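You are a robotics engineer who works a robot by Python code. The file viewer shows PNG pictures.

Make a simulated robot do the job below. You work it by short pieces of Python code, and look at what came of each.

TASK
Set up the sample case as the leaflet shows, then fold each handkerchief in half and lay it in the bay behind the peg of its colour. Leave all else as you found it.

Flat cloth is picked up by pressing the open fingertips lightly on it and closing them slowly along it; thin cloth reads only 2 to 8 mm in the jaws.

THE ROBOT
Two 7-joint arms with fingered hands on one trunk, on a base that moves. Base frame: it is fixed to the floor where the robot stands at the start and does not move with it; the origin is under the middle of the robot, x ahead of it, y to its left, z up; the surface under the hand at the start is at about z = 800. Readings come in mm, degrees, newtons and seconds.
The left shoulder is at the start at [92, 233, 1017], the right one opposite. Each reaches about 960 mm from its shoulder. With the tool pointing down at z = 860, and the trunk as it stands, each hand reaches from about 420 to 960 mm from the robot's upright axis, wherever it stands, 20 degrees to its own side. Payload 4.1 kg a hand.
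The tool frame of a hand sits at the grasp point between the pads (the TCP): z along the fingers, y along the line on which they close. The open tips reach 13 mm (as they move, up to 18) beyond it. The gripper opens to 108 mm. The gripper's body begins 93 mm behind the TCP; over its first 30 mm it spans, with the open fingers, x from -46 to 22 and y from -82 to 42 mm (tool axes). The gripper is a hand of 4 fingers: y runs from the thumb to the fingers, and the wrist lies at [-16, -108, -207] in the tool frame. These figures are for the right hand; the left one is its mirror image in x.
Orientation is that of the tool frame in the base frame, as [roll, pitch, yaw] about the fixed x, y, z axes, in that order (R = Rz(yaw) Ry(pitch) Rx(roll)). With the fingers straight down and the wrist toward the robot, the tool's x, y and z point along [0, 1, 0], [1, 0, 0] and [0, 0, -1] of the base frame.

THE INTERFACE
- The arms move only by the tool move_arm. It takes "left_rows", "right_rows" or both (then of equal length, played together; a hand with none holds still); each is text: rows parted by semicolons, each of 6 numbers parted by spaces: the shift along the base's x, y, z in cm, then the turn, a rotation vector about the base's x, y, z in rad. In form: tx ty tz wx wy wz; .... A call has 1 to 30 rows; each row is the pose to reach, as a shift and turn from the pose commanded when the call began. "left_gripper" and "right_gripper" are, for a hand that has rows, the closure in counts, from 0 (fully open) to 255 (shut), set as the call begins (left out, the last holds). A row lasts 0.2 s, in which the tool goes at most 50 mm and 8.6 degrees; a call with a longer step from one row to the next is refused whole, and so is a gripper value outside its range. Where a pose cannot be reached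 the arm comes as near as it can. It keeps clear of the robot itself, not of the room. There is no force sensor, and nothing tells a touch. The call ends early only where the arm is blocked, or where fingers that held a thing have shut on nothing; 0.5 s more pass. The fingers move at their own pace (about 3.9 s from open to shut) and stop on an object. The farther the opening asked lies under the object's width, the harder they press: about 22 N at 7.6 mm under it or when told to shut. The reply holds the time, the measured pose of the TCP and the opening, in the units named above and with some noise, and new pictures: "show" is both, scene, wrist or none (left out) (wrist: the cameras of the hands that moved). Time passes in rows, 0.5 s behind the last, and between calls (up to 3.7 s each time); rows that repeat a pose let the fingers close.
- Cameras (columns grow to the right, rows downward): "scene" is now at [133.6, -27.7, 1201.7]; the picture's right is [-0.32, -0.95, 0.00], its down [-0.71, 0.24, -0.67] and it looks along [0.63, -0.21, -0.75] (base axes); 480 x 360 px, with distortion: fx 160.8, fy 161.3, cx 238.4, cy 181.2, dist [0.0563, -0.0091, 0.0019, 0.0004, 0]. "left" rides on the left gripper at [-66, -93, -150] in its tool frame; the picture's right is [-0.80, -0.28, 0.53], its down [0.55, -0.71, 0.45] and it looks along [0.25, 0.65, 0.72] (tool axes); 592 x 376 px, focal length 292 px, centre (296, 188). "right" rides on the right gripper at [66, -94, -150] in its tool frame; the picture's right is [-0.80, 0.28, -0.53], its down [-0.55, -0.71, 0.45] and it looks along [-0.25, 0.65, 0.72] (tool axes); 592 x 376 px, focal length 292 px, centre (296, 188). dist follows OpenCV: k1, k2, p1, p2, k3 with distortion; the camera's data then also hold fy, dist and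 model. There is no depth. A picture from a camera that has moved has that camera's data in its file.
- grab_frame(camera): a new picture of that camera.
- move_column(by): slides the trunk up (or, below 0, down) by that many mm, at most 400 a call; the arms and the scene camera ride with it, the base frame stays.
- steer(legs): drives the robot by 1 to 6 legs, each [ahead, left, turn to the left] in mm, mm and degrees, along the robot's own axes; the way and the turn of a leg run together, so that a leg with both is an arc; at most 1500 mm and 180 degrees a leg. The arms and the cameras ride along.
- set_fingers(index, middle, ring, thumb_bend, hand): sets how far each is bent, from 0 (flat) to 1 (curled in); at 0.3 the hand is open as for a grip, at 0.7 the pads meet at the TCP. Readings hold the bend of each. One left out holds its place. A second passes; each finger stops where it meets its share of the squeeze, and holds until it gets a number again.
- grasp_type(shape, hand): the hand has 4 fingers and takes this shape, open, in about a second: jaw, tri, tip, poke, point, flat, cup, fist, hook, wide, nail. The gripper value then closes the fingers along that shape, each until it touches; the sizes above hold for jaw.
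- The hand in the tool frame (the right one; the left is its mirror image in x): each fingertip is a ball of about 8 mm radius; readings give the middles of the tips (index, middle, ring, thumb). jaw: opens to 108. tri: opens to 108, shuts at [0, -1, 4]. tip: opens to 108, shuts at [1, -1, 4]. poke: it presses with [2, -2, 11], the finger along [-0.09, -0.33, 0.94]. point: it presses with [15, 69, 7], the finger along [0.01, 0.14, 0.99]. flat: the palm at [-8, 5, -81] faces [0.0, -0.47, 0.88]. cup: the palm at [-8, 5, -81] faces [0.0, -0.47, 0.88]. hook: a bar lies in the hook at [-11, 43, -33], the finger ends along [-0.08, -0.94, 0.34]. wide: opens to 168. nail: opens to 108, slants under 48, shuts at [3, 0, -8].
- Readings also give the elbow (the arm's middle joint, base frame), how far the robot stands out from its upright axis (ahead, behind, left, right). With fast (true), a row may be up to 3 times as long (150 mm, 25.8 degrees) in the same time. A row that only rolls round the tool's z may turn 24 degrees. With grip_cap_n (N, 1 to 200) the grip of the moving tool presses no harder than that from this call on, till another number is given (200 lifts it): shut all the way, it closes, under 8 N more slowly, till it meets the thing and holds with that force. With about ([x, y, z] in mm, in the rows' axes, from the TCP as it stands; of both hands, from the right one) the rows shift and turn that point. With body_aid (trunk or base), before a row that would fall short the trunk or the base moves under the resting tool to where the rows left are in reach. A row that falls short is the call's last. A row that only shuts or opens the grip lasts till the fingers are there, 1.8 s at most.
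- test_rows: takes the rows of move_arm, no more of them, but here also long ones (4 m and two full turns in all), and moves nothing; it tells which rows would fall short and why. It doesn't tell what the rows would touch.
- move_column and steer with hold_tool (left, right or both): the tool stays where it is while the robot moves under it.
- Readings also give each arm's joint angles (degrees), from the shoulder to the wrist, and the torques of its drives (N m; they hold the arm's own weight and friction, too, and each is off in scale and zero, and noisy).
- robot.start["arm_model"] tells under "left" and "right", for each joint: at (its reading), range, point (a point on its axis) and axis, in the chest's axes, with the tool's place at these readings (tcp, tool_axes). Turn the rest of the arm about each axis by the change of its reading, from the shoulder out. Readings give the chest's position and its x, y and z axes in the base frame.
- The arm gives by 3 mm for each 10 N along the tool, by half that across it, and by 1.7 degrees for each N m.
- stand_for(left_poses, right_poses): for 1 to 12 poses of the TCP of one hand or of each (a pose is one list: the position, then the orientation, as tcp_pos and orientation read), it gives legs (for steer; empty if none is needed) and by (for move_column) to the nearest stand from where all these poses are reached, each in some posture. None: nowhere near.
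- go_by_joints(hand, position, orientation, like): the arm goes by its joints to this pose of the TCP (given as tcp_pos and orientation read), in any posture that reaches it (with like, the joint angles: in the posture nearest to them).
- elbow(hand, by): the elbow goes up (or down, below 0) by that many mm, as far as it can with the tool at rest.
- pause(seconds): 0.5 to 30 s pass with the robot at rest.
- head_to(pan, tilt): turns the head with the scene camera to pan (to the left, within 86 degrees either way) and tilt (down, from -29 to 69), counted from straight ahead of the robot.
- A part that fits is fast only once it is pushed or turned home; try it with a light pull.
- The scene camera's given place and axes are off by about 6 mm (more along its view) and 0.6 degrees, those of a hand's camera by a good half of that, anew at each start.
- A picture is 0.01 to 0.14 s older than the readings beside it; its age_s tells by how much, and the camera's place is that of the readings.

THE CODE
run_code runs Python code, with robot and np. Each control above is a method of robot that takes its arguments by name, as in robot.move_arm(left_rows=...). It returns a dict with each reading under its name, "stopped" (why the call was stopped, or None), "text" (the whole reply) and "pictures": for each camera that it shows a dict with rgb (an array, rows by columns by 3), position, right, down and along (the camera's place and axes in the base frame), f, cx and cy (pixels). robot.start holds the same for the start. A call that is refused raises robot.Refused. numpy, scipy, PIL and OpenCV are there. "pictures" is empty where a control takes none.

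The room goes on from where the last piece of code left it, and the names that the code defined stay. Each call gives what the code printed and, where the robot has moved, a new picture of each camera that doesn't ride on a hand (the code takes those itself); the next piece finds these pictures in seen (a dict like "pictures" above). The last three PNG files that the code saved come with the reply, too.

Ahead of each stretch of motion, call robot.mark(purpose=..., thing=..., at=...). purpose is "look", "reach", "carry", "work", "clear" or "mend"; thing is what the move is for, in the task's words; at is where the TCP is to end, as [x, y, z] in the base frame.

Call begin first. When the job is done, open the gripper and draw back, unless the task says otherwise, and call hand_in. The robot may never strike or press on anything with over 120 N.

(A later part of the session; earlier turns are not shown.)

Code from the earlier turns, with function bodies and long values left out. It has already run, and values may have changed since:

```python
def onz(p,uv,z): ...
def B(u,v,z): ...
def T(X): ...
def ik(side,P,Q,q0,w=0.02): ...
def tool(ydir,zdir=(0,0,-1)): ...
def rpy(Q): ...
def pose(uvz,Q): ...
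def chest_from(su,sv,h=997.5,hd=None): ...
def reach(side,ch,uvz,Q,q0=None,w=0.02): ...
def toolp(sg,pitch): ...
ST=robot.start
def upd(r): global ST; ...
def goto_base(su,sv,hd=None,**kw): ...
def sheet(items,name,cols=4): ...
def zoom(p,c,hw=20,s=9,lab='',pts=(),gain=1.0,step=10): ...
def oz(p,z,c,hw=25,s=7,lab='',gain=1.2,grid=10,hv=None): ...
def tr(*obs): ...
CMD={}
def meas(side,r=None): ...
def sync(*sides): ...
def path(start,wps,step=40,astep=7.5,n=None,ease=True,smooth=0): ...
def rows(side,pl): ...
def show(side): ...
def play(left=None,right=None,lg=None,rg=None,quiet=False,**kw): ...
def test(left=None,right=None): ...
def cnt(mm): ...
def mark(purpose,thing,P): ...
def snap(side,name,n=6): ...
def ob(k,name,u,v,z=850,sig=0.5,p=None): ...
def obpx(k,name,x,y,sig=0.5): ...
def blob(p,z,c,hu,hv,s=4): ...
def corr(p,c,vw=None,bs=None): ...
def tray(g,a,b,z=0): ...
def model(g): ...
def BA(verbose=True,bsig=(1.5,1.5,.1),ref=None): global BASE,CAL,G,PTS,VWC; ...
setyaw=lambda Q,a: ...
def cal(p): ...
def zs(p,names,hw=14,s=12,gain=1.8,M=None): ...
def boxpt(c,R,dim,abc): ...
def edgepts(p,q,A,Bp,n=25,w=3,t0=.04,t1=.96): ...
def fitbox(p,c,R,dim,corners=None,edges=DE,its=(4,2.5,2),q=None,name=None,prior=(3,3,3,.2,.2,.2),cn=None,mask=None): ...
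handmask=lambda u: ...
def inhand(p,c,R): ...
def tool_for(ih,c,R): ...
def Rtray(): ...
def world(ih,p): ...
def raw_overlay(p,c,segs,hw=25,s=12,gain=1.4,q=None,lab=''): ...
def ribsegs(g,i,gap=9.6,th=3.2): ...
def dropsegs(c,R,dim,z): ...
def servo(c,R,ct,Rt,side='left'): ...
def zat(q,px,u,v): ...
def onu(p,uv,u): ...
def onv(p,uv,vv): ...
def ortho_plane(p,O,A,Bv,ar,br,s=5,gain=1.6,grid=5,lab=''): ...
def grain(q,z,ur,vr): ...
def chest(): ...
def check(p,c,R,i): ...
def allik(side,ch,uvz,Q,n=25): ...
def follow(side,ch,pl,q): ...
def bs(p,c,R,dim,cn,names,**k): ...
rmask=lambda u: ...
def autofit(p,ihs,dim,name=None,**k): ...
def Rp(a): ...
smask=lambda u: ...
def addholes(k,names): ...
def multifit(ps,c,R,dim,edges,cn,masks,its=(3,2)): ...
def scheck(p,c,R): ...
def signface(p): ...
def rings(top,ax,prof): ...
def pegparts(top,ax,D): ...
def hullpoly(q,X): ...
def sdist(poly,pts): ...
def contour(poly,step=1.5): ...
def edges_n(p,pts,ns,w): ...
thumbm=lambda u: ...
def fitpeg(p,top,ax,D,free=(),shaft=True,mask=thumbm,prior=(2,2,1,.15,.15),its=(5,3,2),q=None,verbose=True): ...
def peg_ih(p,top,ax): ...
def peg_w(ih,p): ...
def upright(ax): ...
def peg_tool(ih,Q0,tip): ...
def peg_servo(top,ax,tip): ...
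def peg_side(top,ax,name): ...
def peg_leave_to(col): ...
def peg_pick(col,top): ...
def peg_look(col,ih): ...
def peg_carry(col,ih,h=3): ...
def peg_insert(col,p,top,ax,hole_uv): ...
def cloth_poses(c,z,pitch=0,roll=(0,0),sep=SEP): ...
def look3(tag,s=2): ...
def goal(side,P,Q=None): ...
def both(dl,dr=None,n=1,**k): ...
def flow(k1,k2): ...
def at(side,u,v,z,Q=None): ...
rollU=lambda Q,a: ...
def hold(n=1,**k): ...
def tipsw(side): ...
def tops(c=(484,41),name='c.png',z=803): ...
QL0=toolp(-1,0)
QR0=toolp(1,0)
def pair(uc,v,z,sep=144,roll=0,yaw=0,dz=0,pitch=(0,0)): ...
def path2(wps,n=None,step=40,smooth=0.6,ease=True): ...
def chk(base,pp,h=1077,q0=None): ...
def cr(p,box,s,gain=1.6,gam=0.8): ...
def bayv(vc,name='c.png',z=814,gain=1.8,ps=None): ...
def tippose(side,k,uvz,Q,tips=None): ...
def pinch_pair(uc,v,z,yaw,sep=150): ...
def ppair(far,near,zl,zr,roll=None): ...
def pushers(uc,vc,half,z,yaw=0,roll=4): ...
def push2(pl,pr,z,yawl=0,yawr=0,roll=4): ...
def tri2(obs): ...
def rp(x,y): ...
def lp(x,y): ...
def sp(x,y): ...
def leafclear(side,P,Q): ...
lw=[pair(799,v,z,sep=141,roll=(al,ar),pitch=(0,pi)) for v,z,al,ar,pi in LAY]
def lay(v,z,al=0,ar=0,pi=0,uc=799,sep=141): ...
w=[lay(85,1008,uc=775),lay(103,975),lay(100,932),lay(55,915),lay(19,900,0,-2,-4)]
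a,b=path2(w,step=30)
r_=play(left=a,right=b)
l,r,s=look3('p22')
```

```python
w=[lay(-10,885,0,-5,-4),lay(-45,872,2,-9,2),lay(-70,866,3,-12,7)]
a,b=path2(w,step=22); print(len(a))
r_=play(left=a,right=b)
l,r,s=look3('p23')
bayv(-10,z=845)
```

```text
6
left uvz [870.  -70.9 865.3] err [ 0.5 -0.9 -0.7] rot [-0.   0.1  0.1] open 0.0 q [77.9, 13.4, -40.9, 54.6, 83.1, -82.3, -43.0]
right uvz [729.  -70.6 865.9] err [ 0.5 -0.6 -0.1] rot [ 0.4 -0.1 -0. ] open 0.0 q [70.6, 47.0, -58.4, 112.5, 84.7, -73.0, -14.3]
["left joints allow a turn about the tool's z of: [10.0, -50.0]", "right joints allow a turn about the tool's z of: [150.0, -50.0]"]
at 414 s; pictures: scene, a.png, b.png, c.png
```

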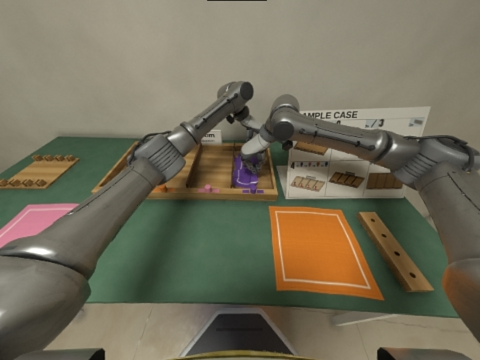

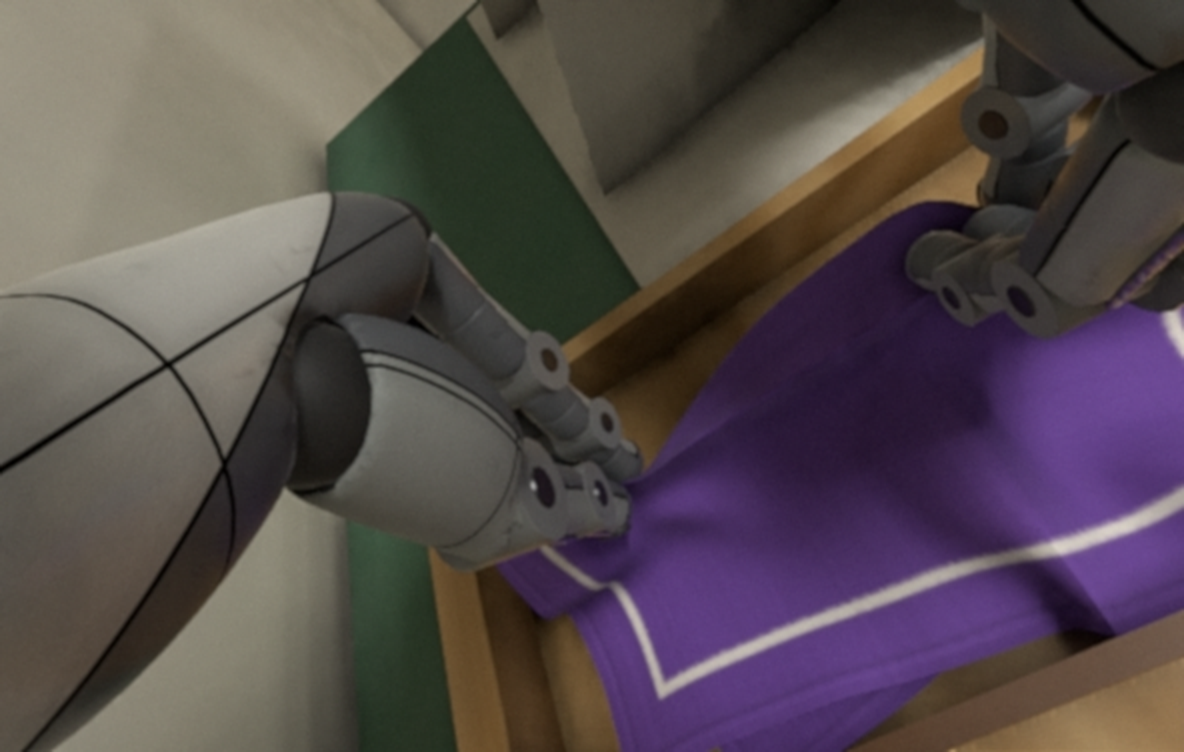

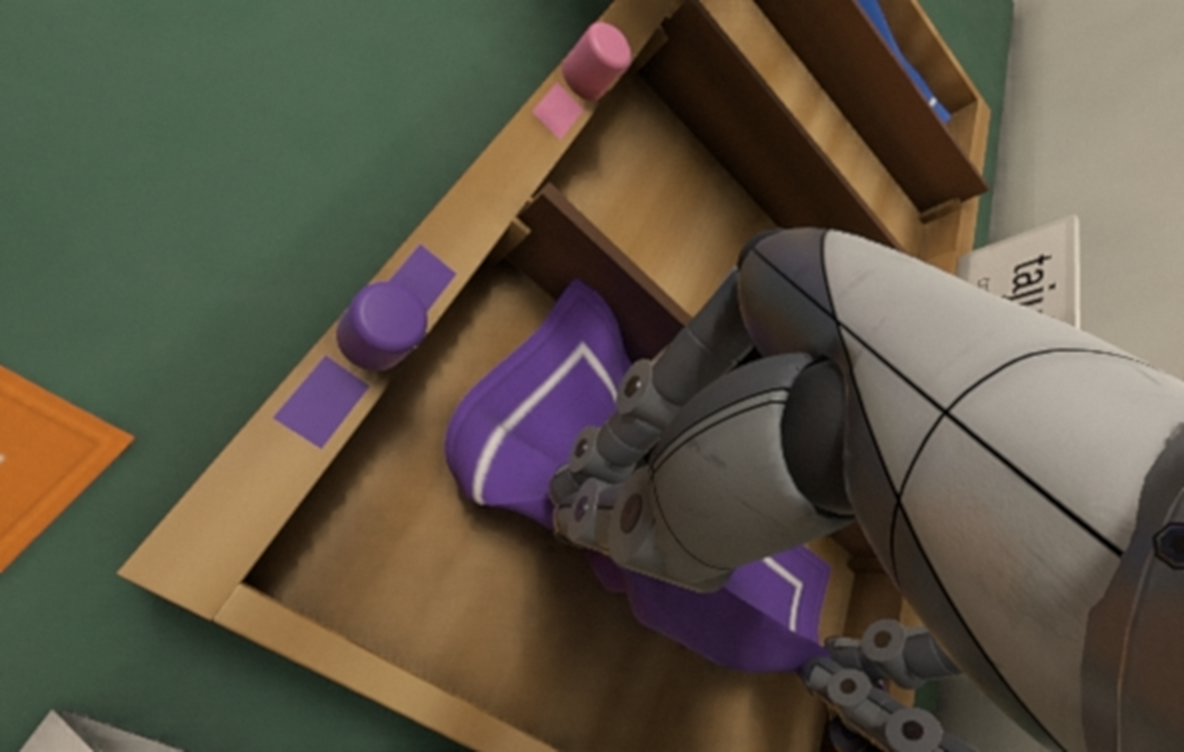

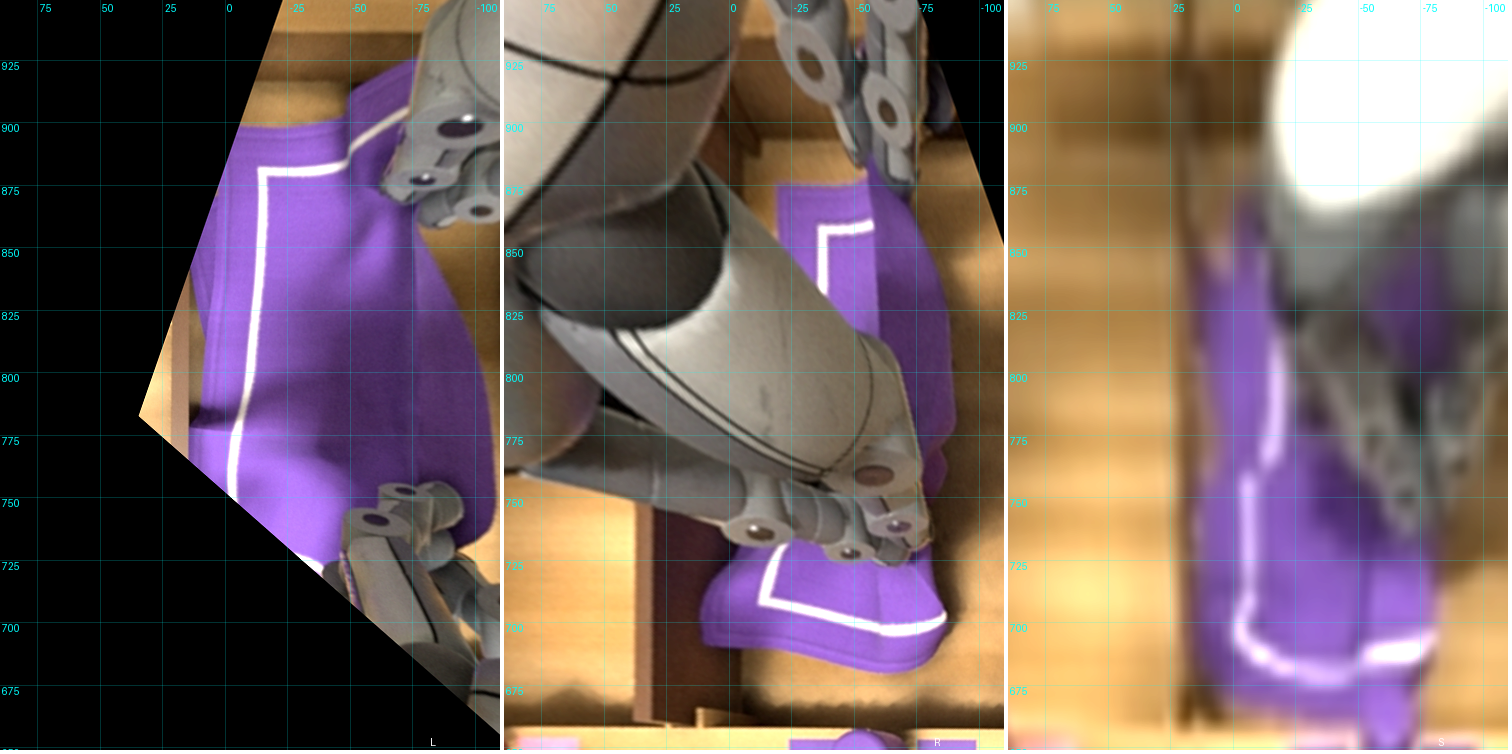

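```python
w=[lay(-88,855,4,-14,11),lay(-94,833,5,-14,13)]
a,b=path2(w,step=15); print(len(a))
r_=play(left=a,right=b)
l,r,s=look3('p24')
bayv(-55,z=814)
```

```text
5
left uvz [869.8 -95.2 832.9] err [ 0.3 -1.2 -0.1] rot [0.1 0.2 0.1] open 0.0 q [78.7, 8.7, -42.9, 48.0, 81.1, -80.0, -45.0]
right uvz [728.8 -94.9 832.7] err [ 0.3 -0.9 -0.3] rot [ 0.2  0.  -0. ] open 0.0 q [66.5, 49.5, -61.0, 117.2, 75.6, -70.5, -15.2]
["left joints allow a turn about the tool's z of: [0.0, -50.0]", "right joints allow a turn about the tool's z of: [100.0, -40.0]"]
at 416 s; pictures: scene, a.png, b.png, c.png
```

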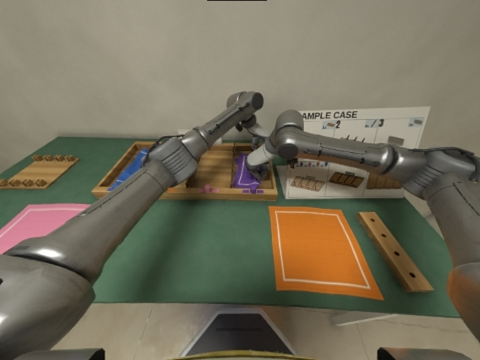

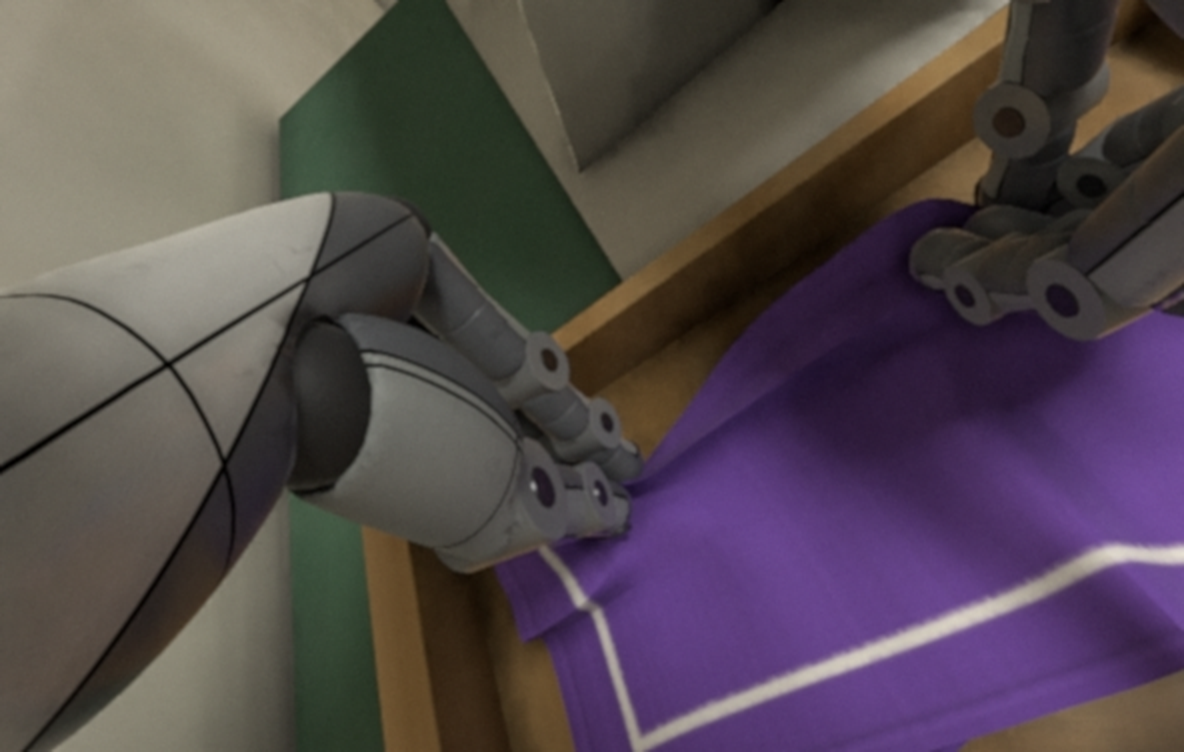

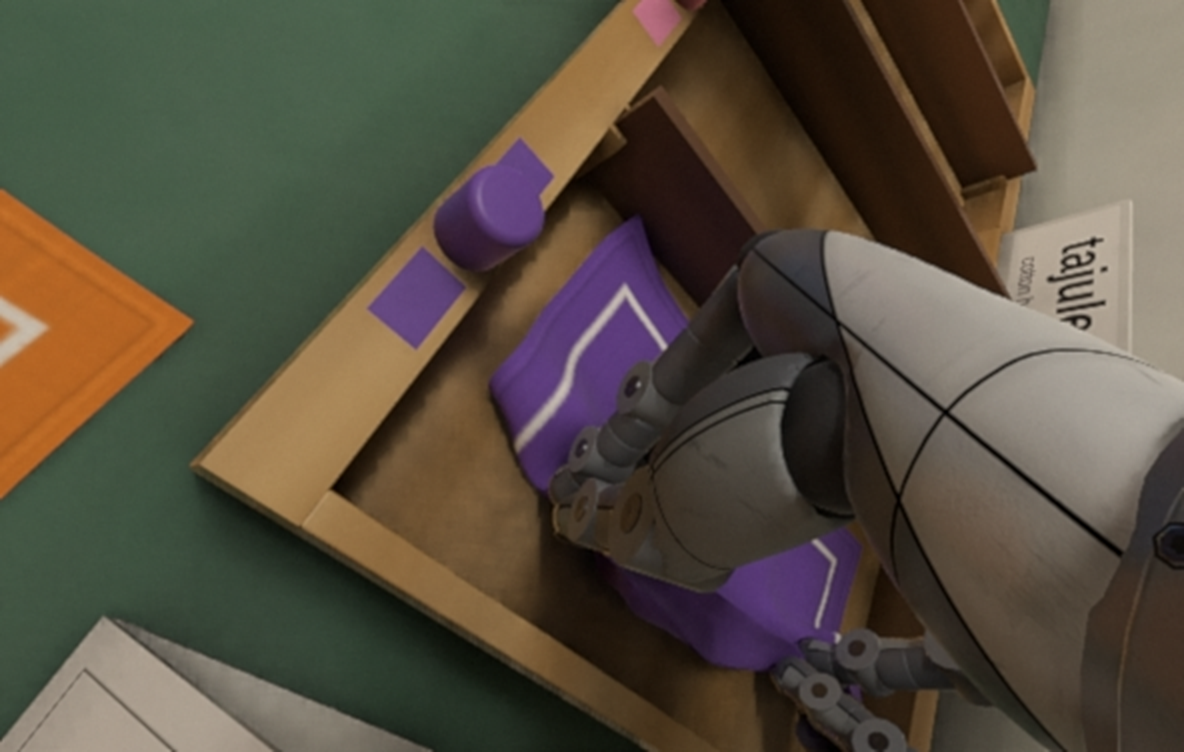

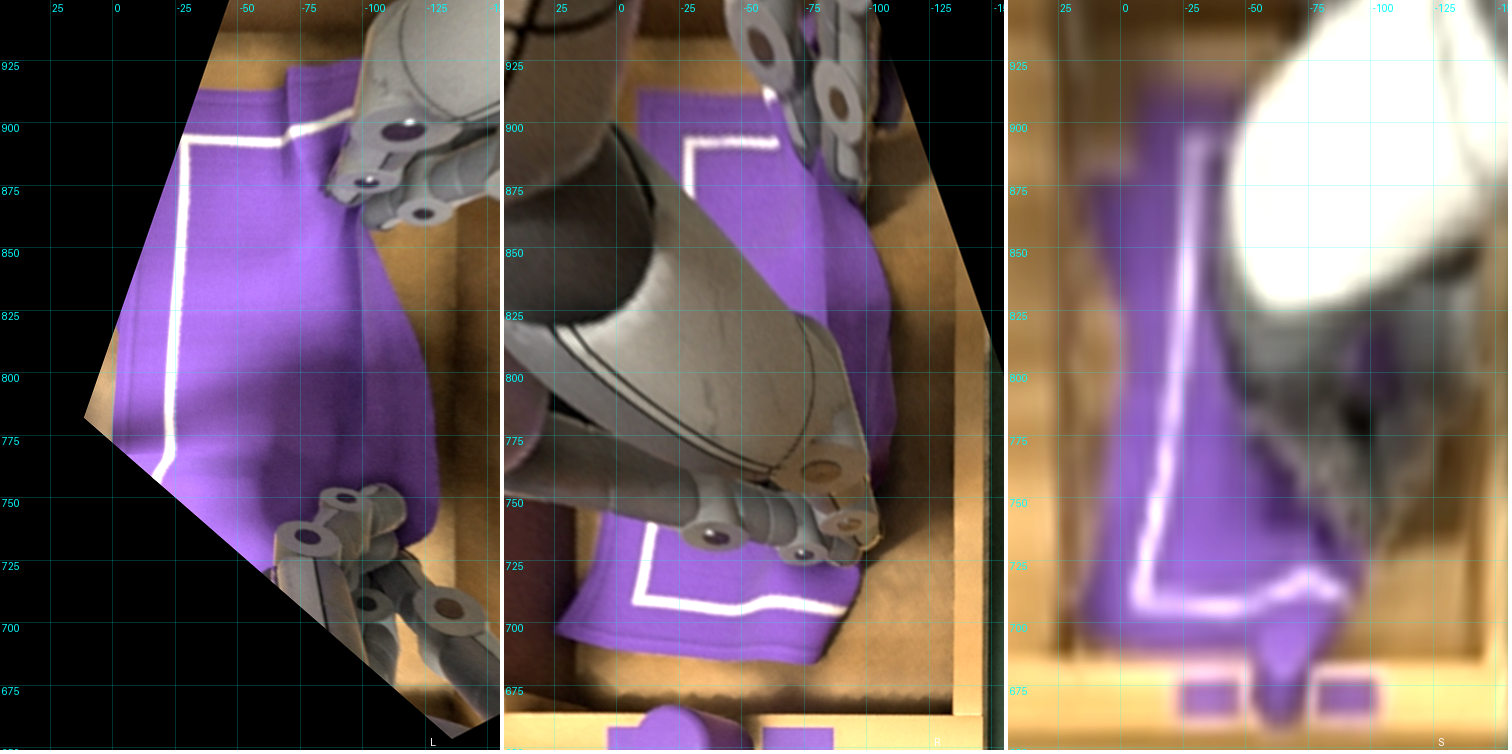

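```python
mark('clear','purple handkerchief',B(860,-60,930))
PL,QL=CMD['left'];PR,QR=CMD['right']
dz=[1,4,9,16]
play(left=[(PL+B(0,z*0.2,z),QL) for z in dz],right=[(PR+B(0,z*0.2,z),QR) for z in dz],lg=cnt(32),rg=cnt(32),quiet=True)
w=[lay(-86,880,3,-14,13),((B(865,-50,935),rollU(QL0,0)),(B(712,-62,925),rollU(toolp(1,8),-10)))]
a,b=path2(w,step=35)
play(left=a,right=b)
l,r,s=look3('p25')
bayv(-55,z=814)
```

```text
["left joints allow a turn about the tool's z of: [10.0, -50.0]", "right joints allow a turn about the tool's z of: [100.0, -40.0]"]
left uvz [864.6 -50.3 934.9] err [-0.4 -0.3 -0.1] rot [0.3 0.2 0.1] open 33.5 q [80.0, 18.4, -37.6, 60.1, 87.2, -86.2, -39.5]
right uvz [712.1 -62.5 925. ] err [ 0.1 -0.5  0. ] rot [-0.  -0.  -0.1] open 32.5 q [74.2, 48.6, -54.4, 116.1, 88.7, -75.3, -10.6]
["left joints allow a turn about the tool's z of: [20.0, -70.0]", "right joints allow a turn about the tool's z of: [160.0, -70.0]"]
at 420 s; pictures: scene, a.png, b.png, c.png
```

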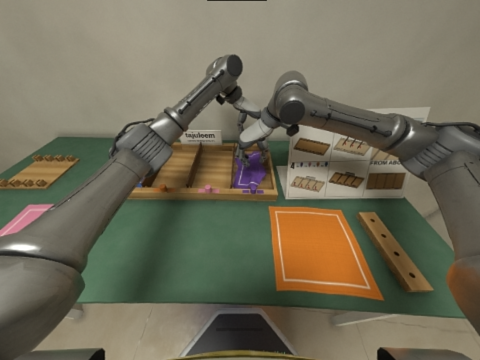

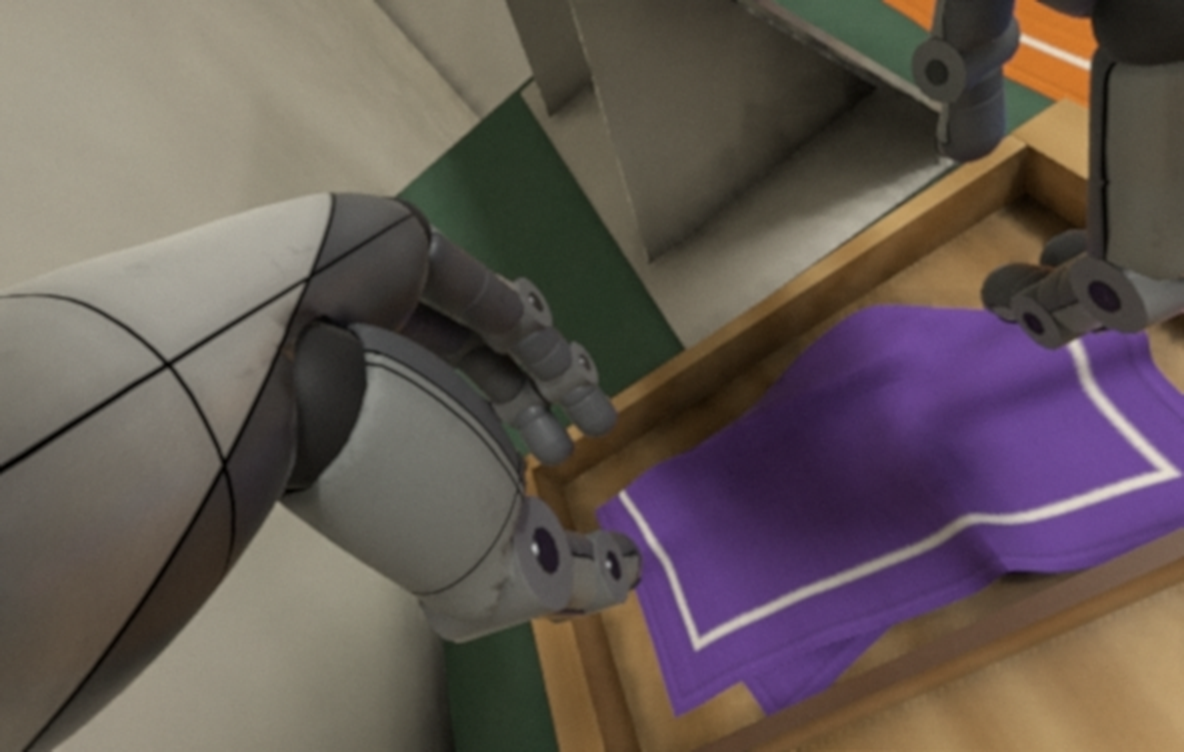

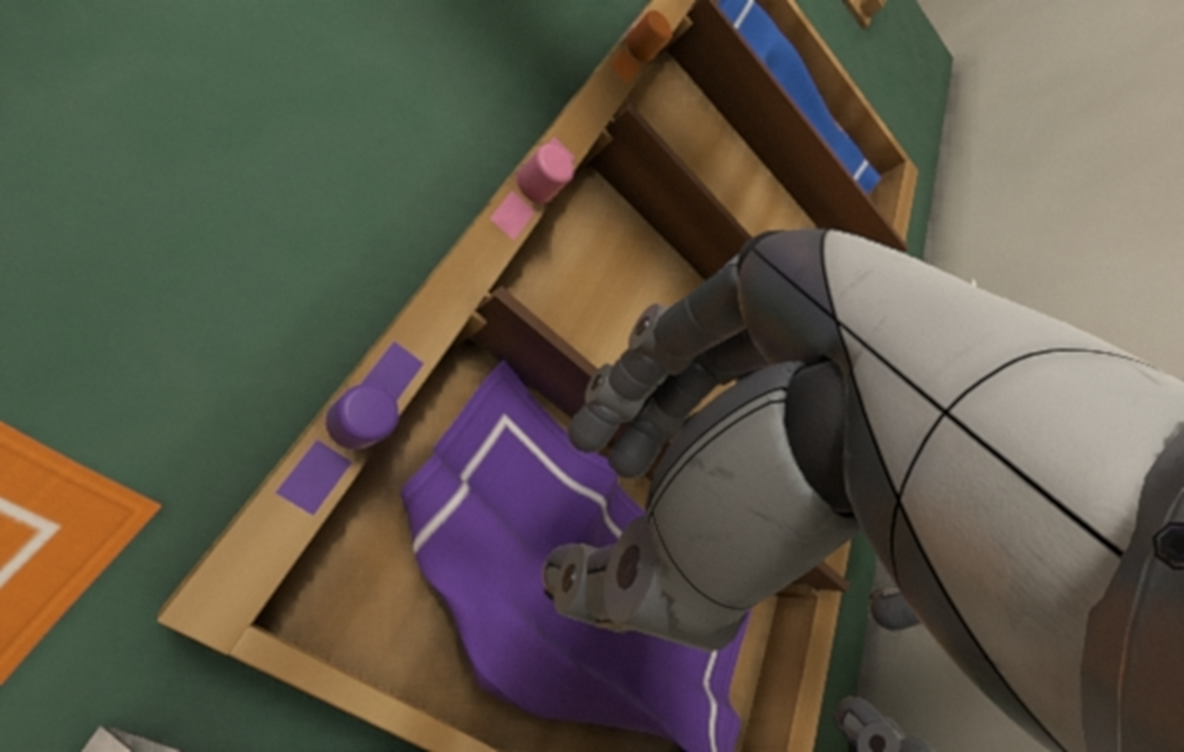

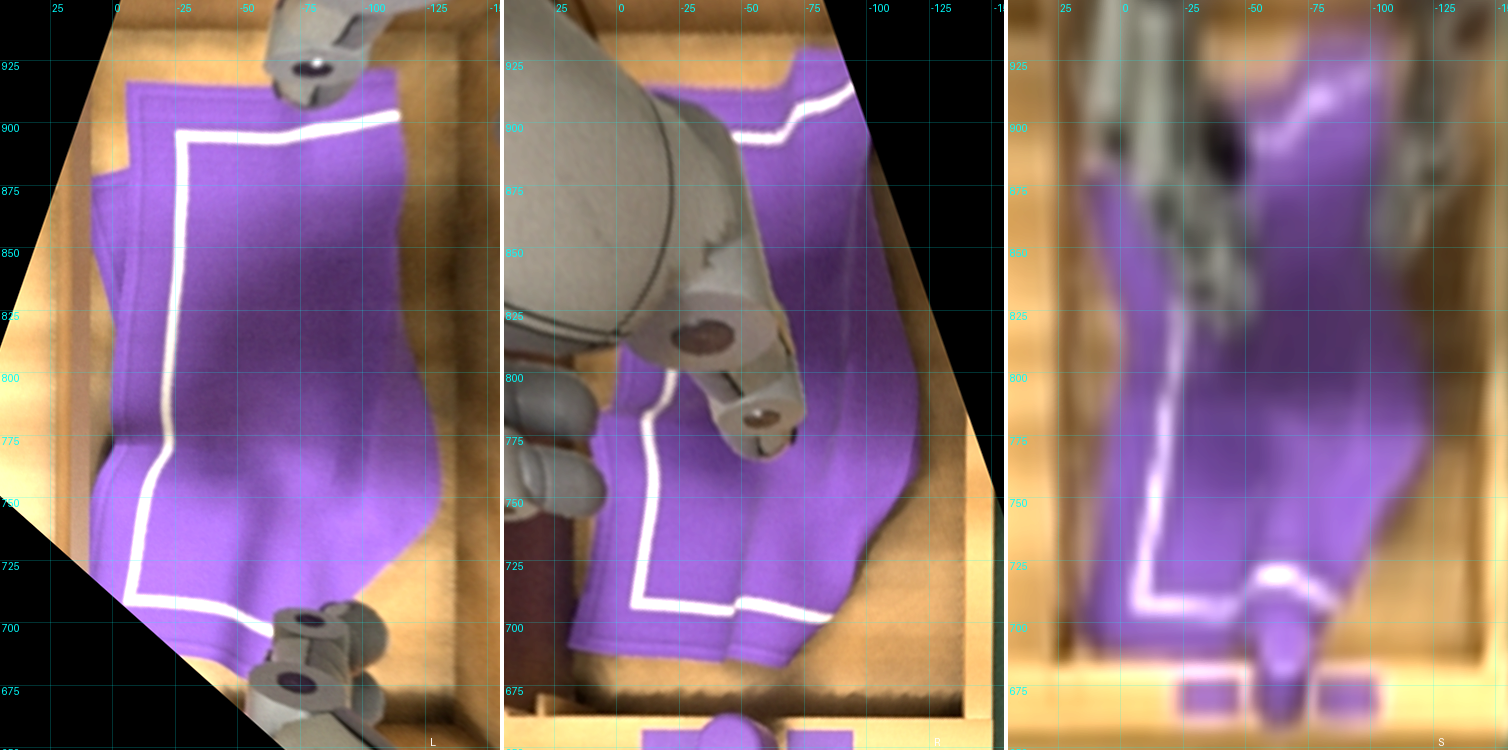

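```python
R_=cal(r);L_=cal(l);S_=cal(s)
h=lambda x,y:(x/2-.5,y/2-.5)
print('far wave white',tri2([(L_,h(668,558)),(R_,h(706,690))]))
print('near white corner',tri2([(L_,h(1175,473)),(R_,h(505,418))]))
print('mid white',tri2([(L_,h(968,520)),(R_,h(603,498))]))
print('near wave',tri2([(L_,h(1082,372)),(R_,h(466,484))]))
for z in (814,820,826,832):
    print(z,'far nose',T(onz(L_,h(622,492),z)).round(0),'far end',T(onz(L_,h(597,512),z)).round(0),'near nose',T(onz(R_,h(417,552),z)).round(0),'near end',T(onz(R_,h(403,495),z)).round(0),'bulge',T(onz(L_,h(875,306),z)).round(0),T(onz(R_,h(485,690),z)).round(0))
cr(l,(270,130,592,376),4).save('a.png'); cr(r,(180,160,400,376),5).save('b.png')
```

```text
far wave white (array([892. , -68.5, 816.6]), [array([-0.8, -0.4]), array([-0.5, -0.8])])
near white corner (array([707.9,  -6.2, 812.2]), [array([-0.3, -0. ]), array([-0. , -0.1])])
mid white (array([772.3, -17.9, 829.8]), [array([1.3, 0.3]), array([0.2, 0.7])])
near wave (array([705.4, -49.3, 819.9]), [array([-0.2, -0. ]), array([-0. , -0.1])])
814 far nose [ 903. -114.  814.] far end [ 921. -112.  814.] near nose [704. -86. 814.] near end [684. -68. 814.] bulge [ 742. -128.  814.] [ 765. -121.  814.]
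820 far nose [ 900. -111.  820.] far end [ 918. -108.  820.] near nose [702. -87. 820.] near end [683. -69. 820.] bulge [ 743. -124.  820.] [ 762. -121.  820.]
826 far nose [ 898. -107.  826.] far end [ 915. -105.  826.] near nose [700. -88. 826.] near end [681. -71. 826.] bulge [ 745. -120.  826.] [ 758. -122.  826.]
832 far nose [ 896. -104.  832.] far end [ 912. -101.  832.] near nose [698. -89. 832.] near end [680. -72. 832.] bulge [ 746. -117.  832.] [ 755. -122.  832.]
at 420 s; pictures: a.png, b.png
```

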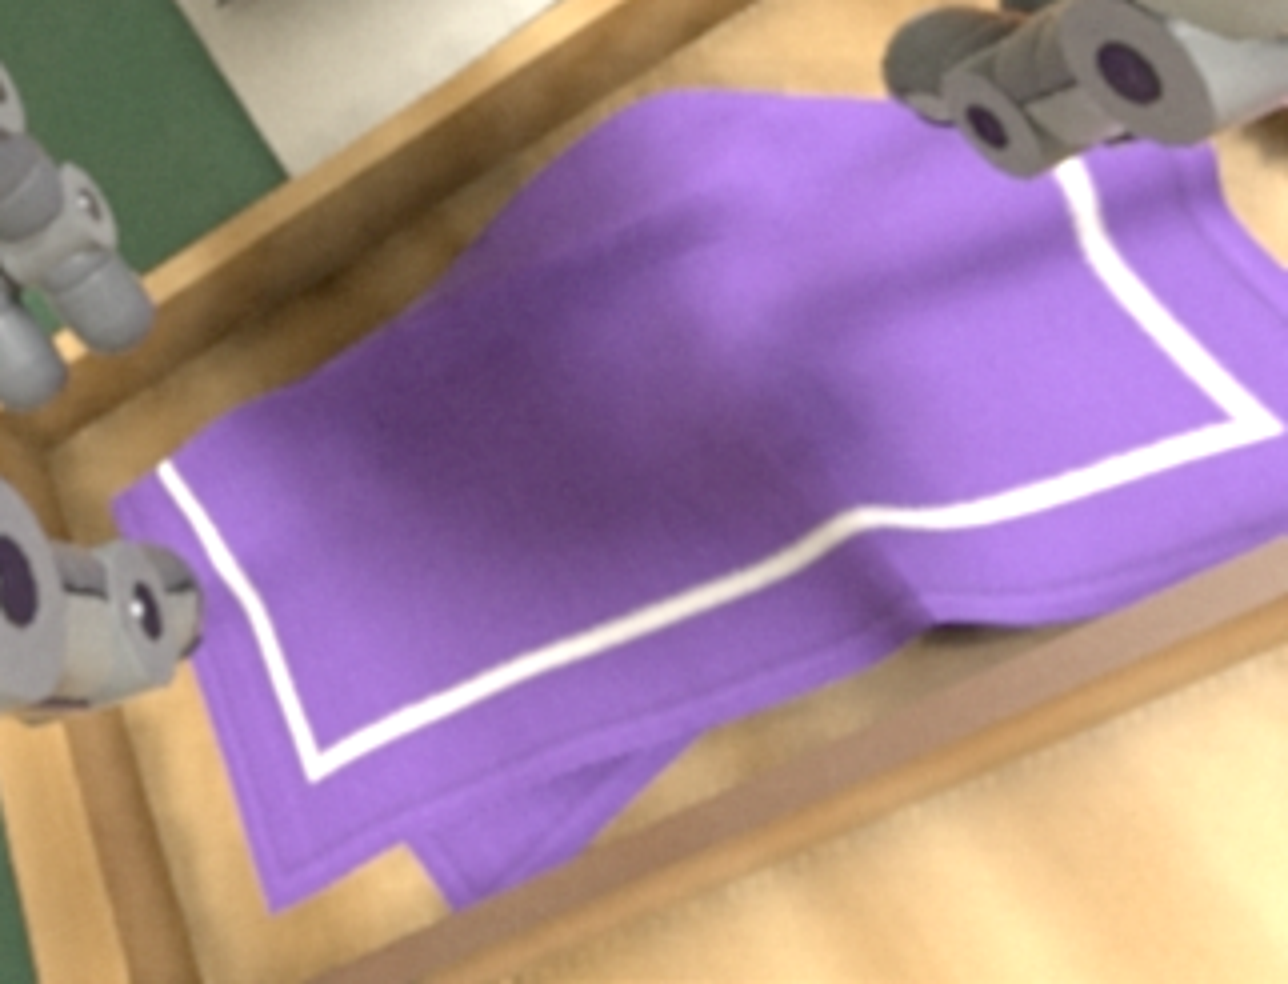

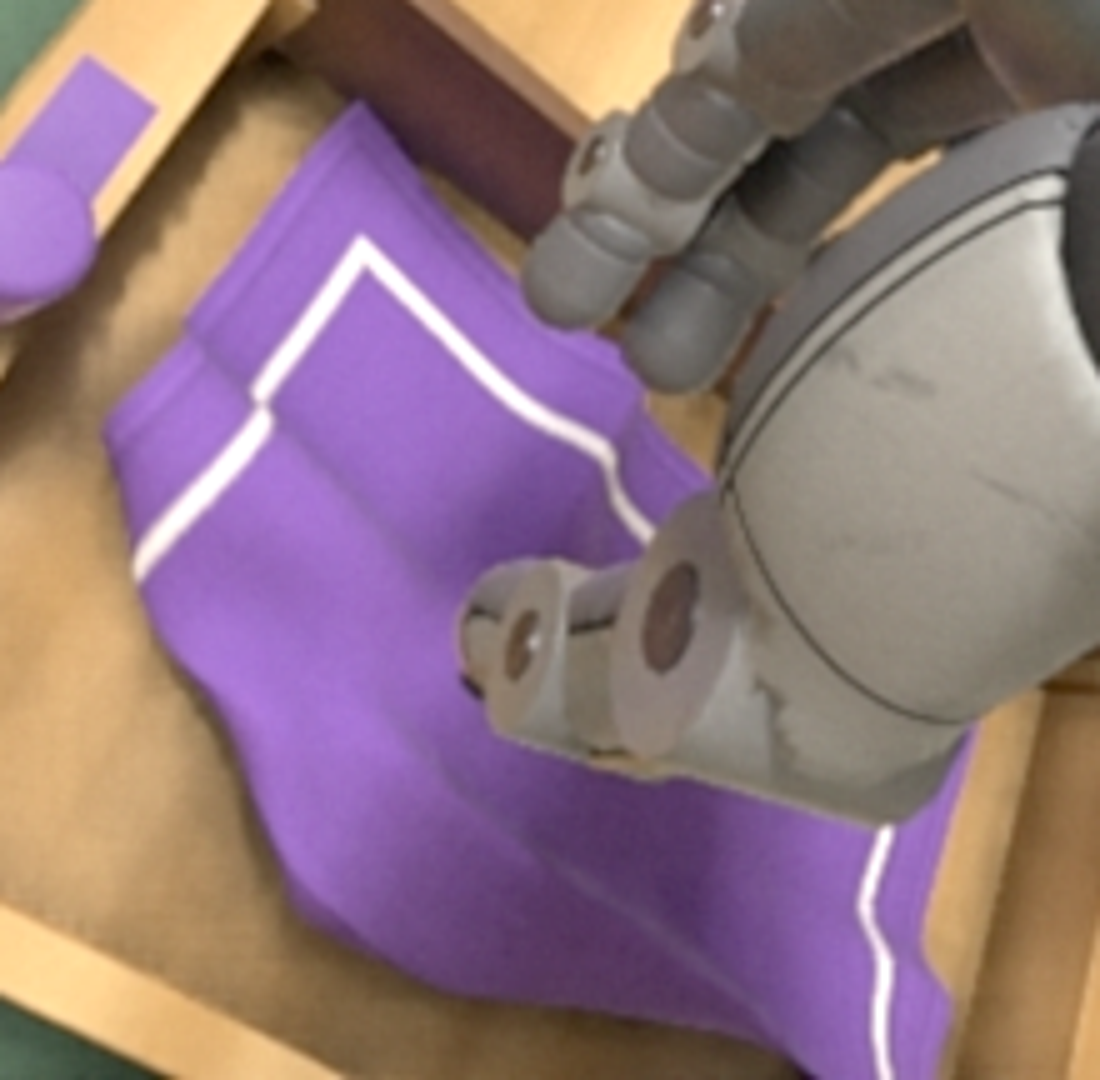

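```python
QF=toolp(-1,-4); QN=QR0
far=lambda v,z:(B(895,v,z),QF); near=lambda v,z:(B(713,v,z),QN)
for pp in ((far(-37,820),near(-38,820)),(far(0,1050),near(0,1050)),(far(-112,905),near(-112,905))):
    print([(np.round(q).astype(int).tolist(),round(float(e),1)) for q,e in chk((120.6,-20.6),pp)],leafclear('right',*pp[1]))
mark('mend','purple handkerchief',near(-38,820)[0])
a,b=path2([(far(-42,880),near(-44,875)),(far(-38,845),near(-40,838))],step=30)
play(left=a,right=b)
l,r,s=look3('p26')
bayv(-55,z=812)
```

```text
[([81, 10, -39, 28, 88, -82, -62], 0.1), ([63, 42, -56, 107, 88, -65, -19], 0.0)] [2, 62, 56, 28, 77, 132, 98, 176]
[([100, 16, -33, 21, 91, -98, -57], 4.2), ([84, 40, -46, 101, 104, -79, -10], 0.0)] [167, 184, 134, 145, 139, 189, 144, 213]
[([92, 4, -39, 21, 91, -82, -57], 10.4), ([65, 52, -48, 111, 100, -71, -22], 0.0)] [29, 89, -4, 11, 8, 58, 16, 95]
left uvz [897.  -39.  844.9] err [ 2.  -1.  -0.1] rot [-0.  -0.1 -0.1] open 33.5 q [85.3, 8.5, -39.1, 25.9, 90.0, -83.2, -61.5]
right uvz [712.8 -39.9 837.9] err [-0.2  0.1 -0.1] rot [ 0.3  0.1 -0. ] open 32.5 q [64.3, 45.5, -55.3, 110.5, 90.0, -64.8, -16.8]
["left joints allow a turn about the tool's z of: [0.0, -90.0]", "right joints allow a turn about the tool's z of: [140.0, -90.0]"]
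at 421 s; pictures: scene, a.png, b.png, c.png
```

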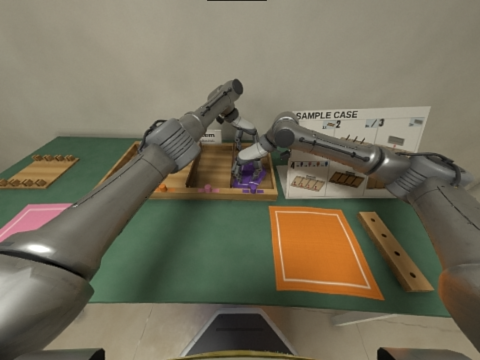

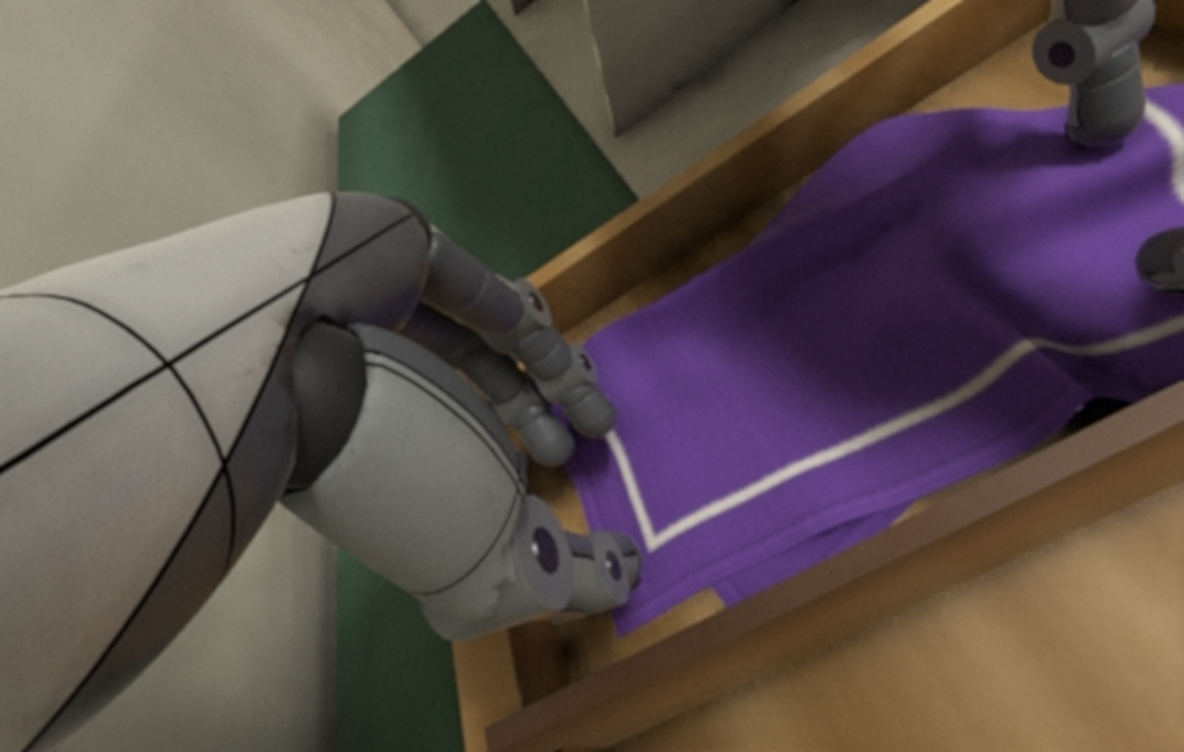

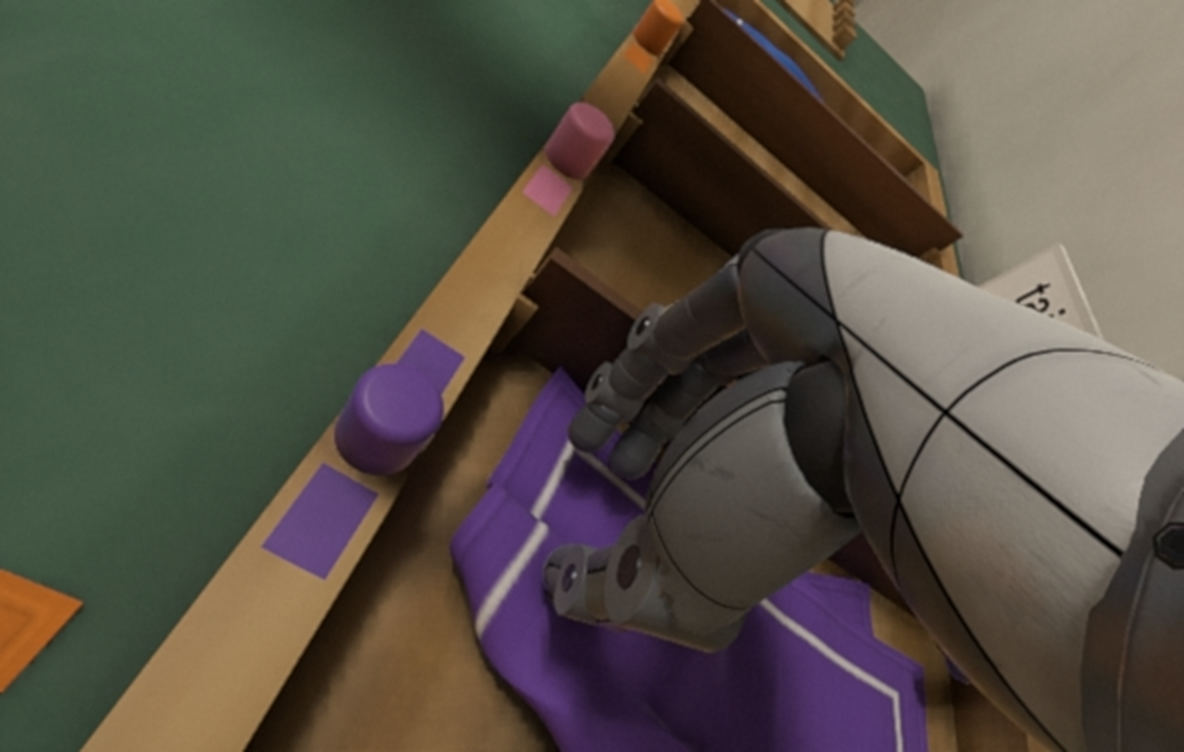

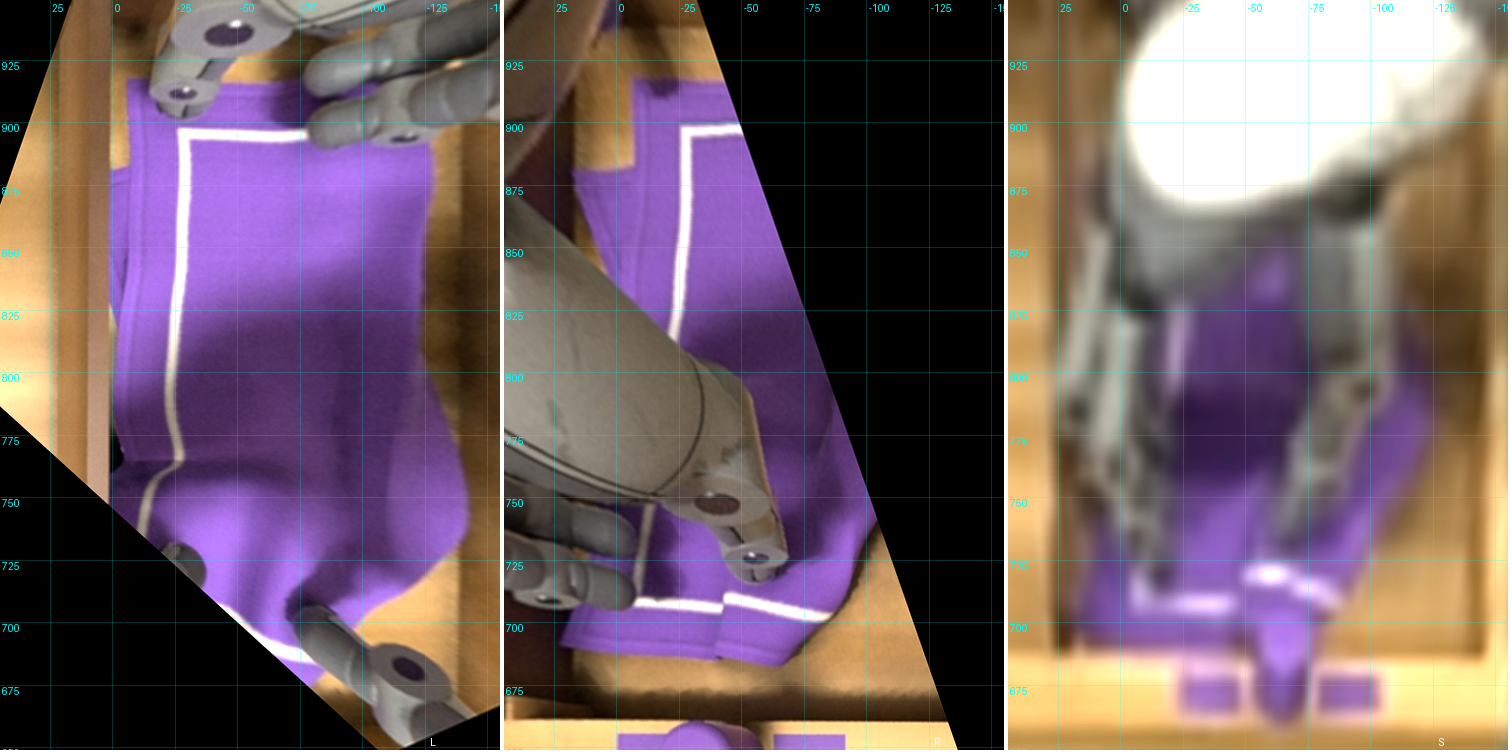

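```python
sheet([cr(S_,(230,80,450,215),4,gain=1.0,gam=1),cr(s,(230,80,450,215),4,gain=1.0,gam=1)],'c.png',1)
for pi,ya,al in ((0,0,0),(6,-12,0),(8,-10,1),(10,0,2)):
    Q=setyaw(rollU(toolp(1,pi),al),ya)
    P=B(713,-58,820)
    print(pi,ya,al,leafclear('right',P,Q),[T(P+Q@np.array(t)).round(1).tolist() for t in ST['right_fingertips']])
```

```text
0 0 0 [-10, 54, 36, 8, 57, 112, 80, 157] [[704.7, -34.4, 814.9], [723.0, -33.4, 816.5], [739.6, -34.1, 820.8], [715.4, -83.4, 817.1]]
6 -12 0 [28, 84, 36, 23, 57, 110, 77, 152] [[710.4, -33.3, 814.1], [728.2, -36.1, 817.6], [743.8, -40.1, 823.6], [710.4, -83.4, 817.4]]
8 -10 1 [30, 82, 35, 22, 56, 108, 77, 151] [[709.7, -33.4, 814.2], [727.5, -35.5, 818.4], [743.0, -39.1, 824.9], [711.3, -83.4, 817.0]]
10 0 2 [17, 65, 31, 13, 53, 107, 78, 152] [[705.7, -34.2, 814.4], [723.5, -33.4, 819.1], [739.1, -34.3, 826.2], [715.9, -83.3, 816.7]]
at 421 s; pictures: c.png
```

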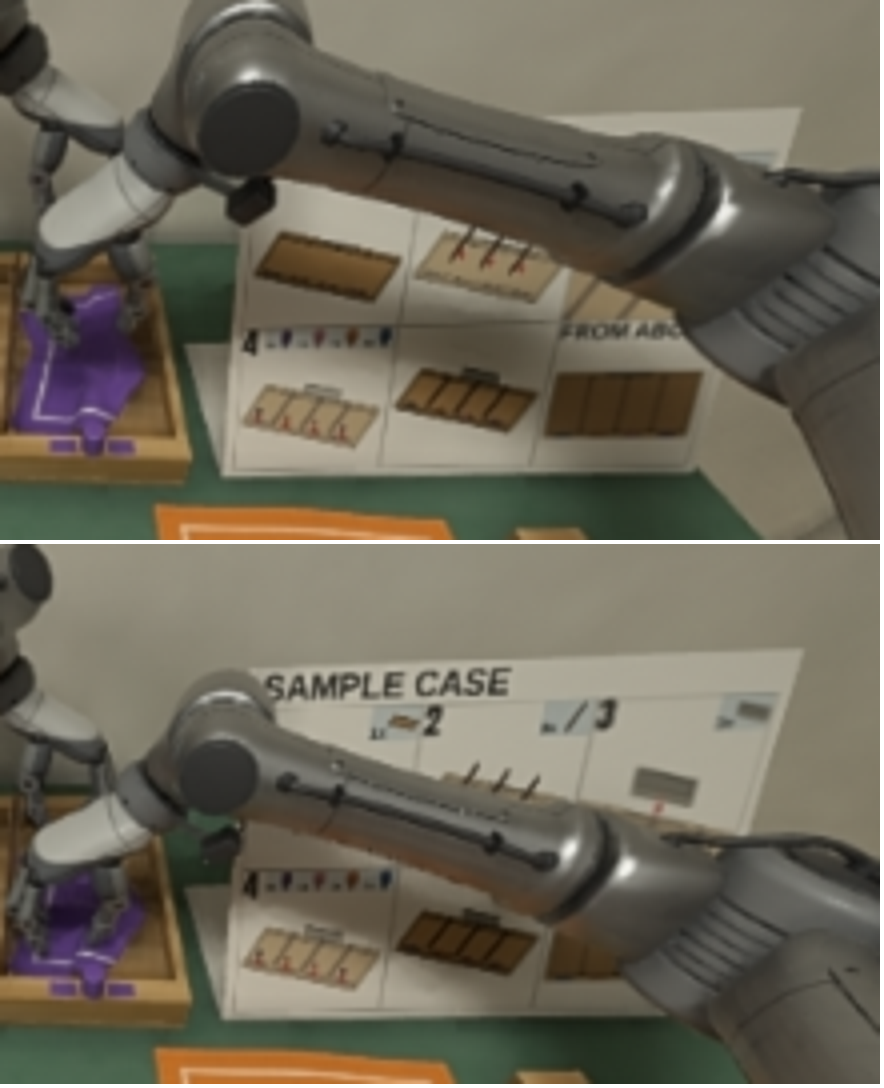

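```python
QN=setyaw(rollU(toolp(1,8),1.5),-14); near=lambda v,z,u=710:(B(u,v,z),QN)
print(leafclear('right',*near(-63,820)))
pl=path(CMD['right'],[near(-41,830),near(-41,820.5)],n=3)
play(right=pl); print(tipsw('right').round(1))
play(right=path(CMD['right'],[near(-63,820.5,707)],n=3)); print(tipsw('right').round(1))
play(right=path(CMD['right'],[near(-61,832,707),near(-44,834,708)],n=3,smooth=0.3))
l,r,s=look3('p27')
bayv(-55,z=812)
```

```text
[38, 89, 31, 24, 51, 102, 71, 144]
right uvz [709.8 -40.8 822.2] err [-0.2  0.2  1.7] rot [ 0.1 -0.1 -0.2] open 32.9 q [58.7, 47.1, -58.5, 121.2, 63.6, -60.6, 5.8]
["right joints allow a turn about the tool's z of: [90.0, -110.0]"]
[[708.5 -15.7 817.6]
 [725.9 -19.5 820.8]
 [741.  -24.2 827.4]
 [706.3 -66.1 819. ]]
right uvz [706.8 -62.4 822.5] err [-0.2  0.6  2. ] rot [ 0.1 -0.2 -0.1] open 31.0 q [57.3, 50.2, -57.6, 122.8, 65.0, -59.7, 4.1]
["right joints allow a turn about the tool's z of: [90.0, -130.0]"]
[[704.7 -36.6 817.1]
 [722.9 -41.1 821.2]
 [738.  -45.8 827.8]
 [702.6 -84.9 819.8]]
right uvz [708.3 -43.6 833.9] err [ 0.3  0.4 -0.1] rot [-0.  0.  0.] open 32.2 q [59.5, 47.9, -57.7, 122.0, 65.2, -61.4, 5.9]
["right joints allow a turn about the tool's z of: [90.0, -110.0]"]
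at 425 s; pictures: scene, a.png, b.png, c.png
```

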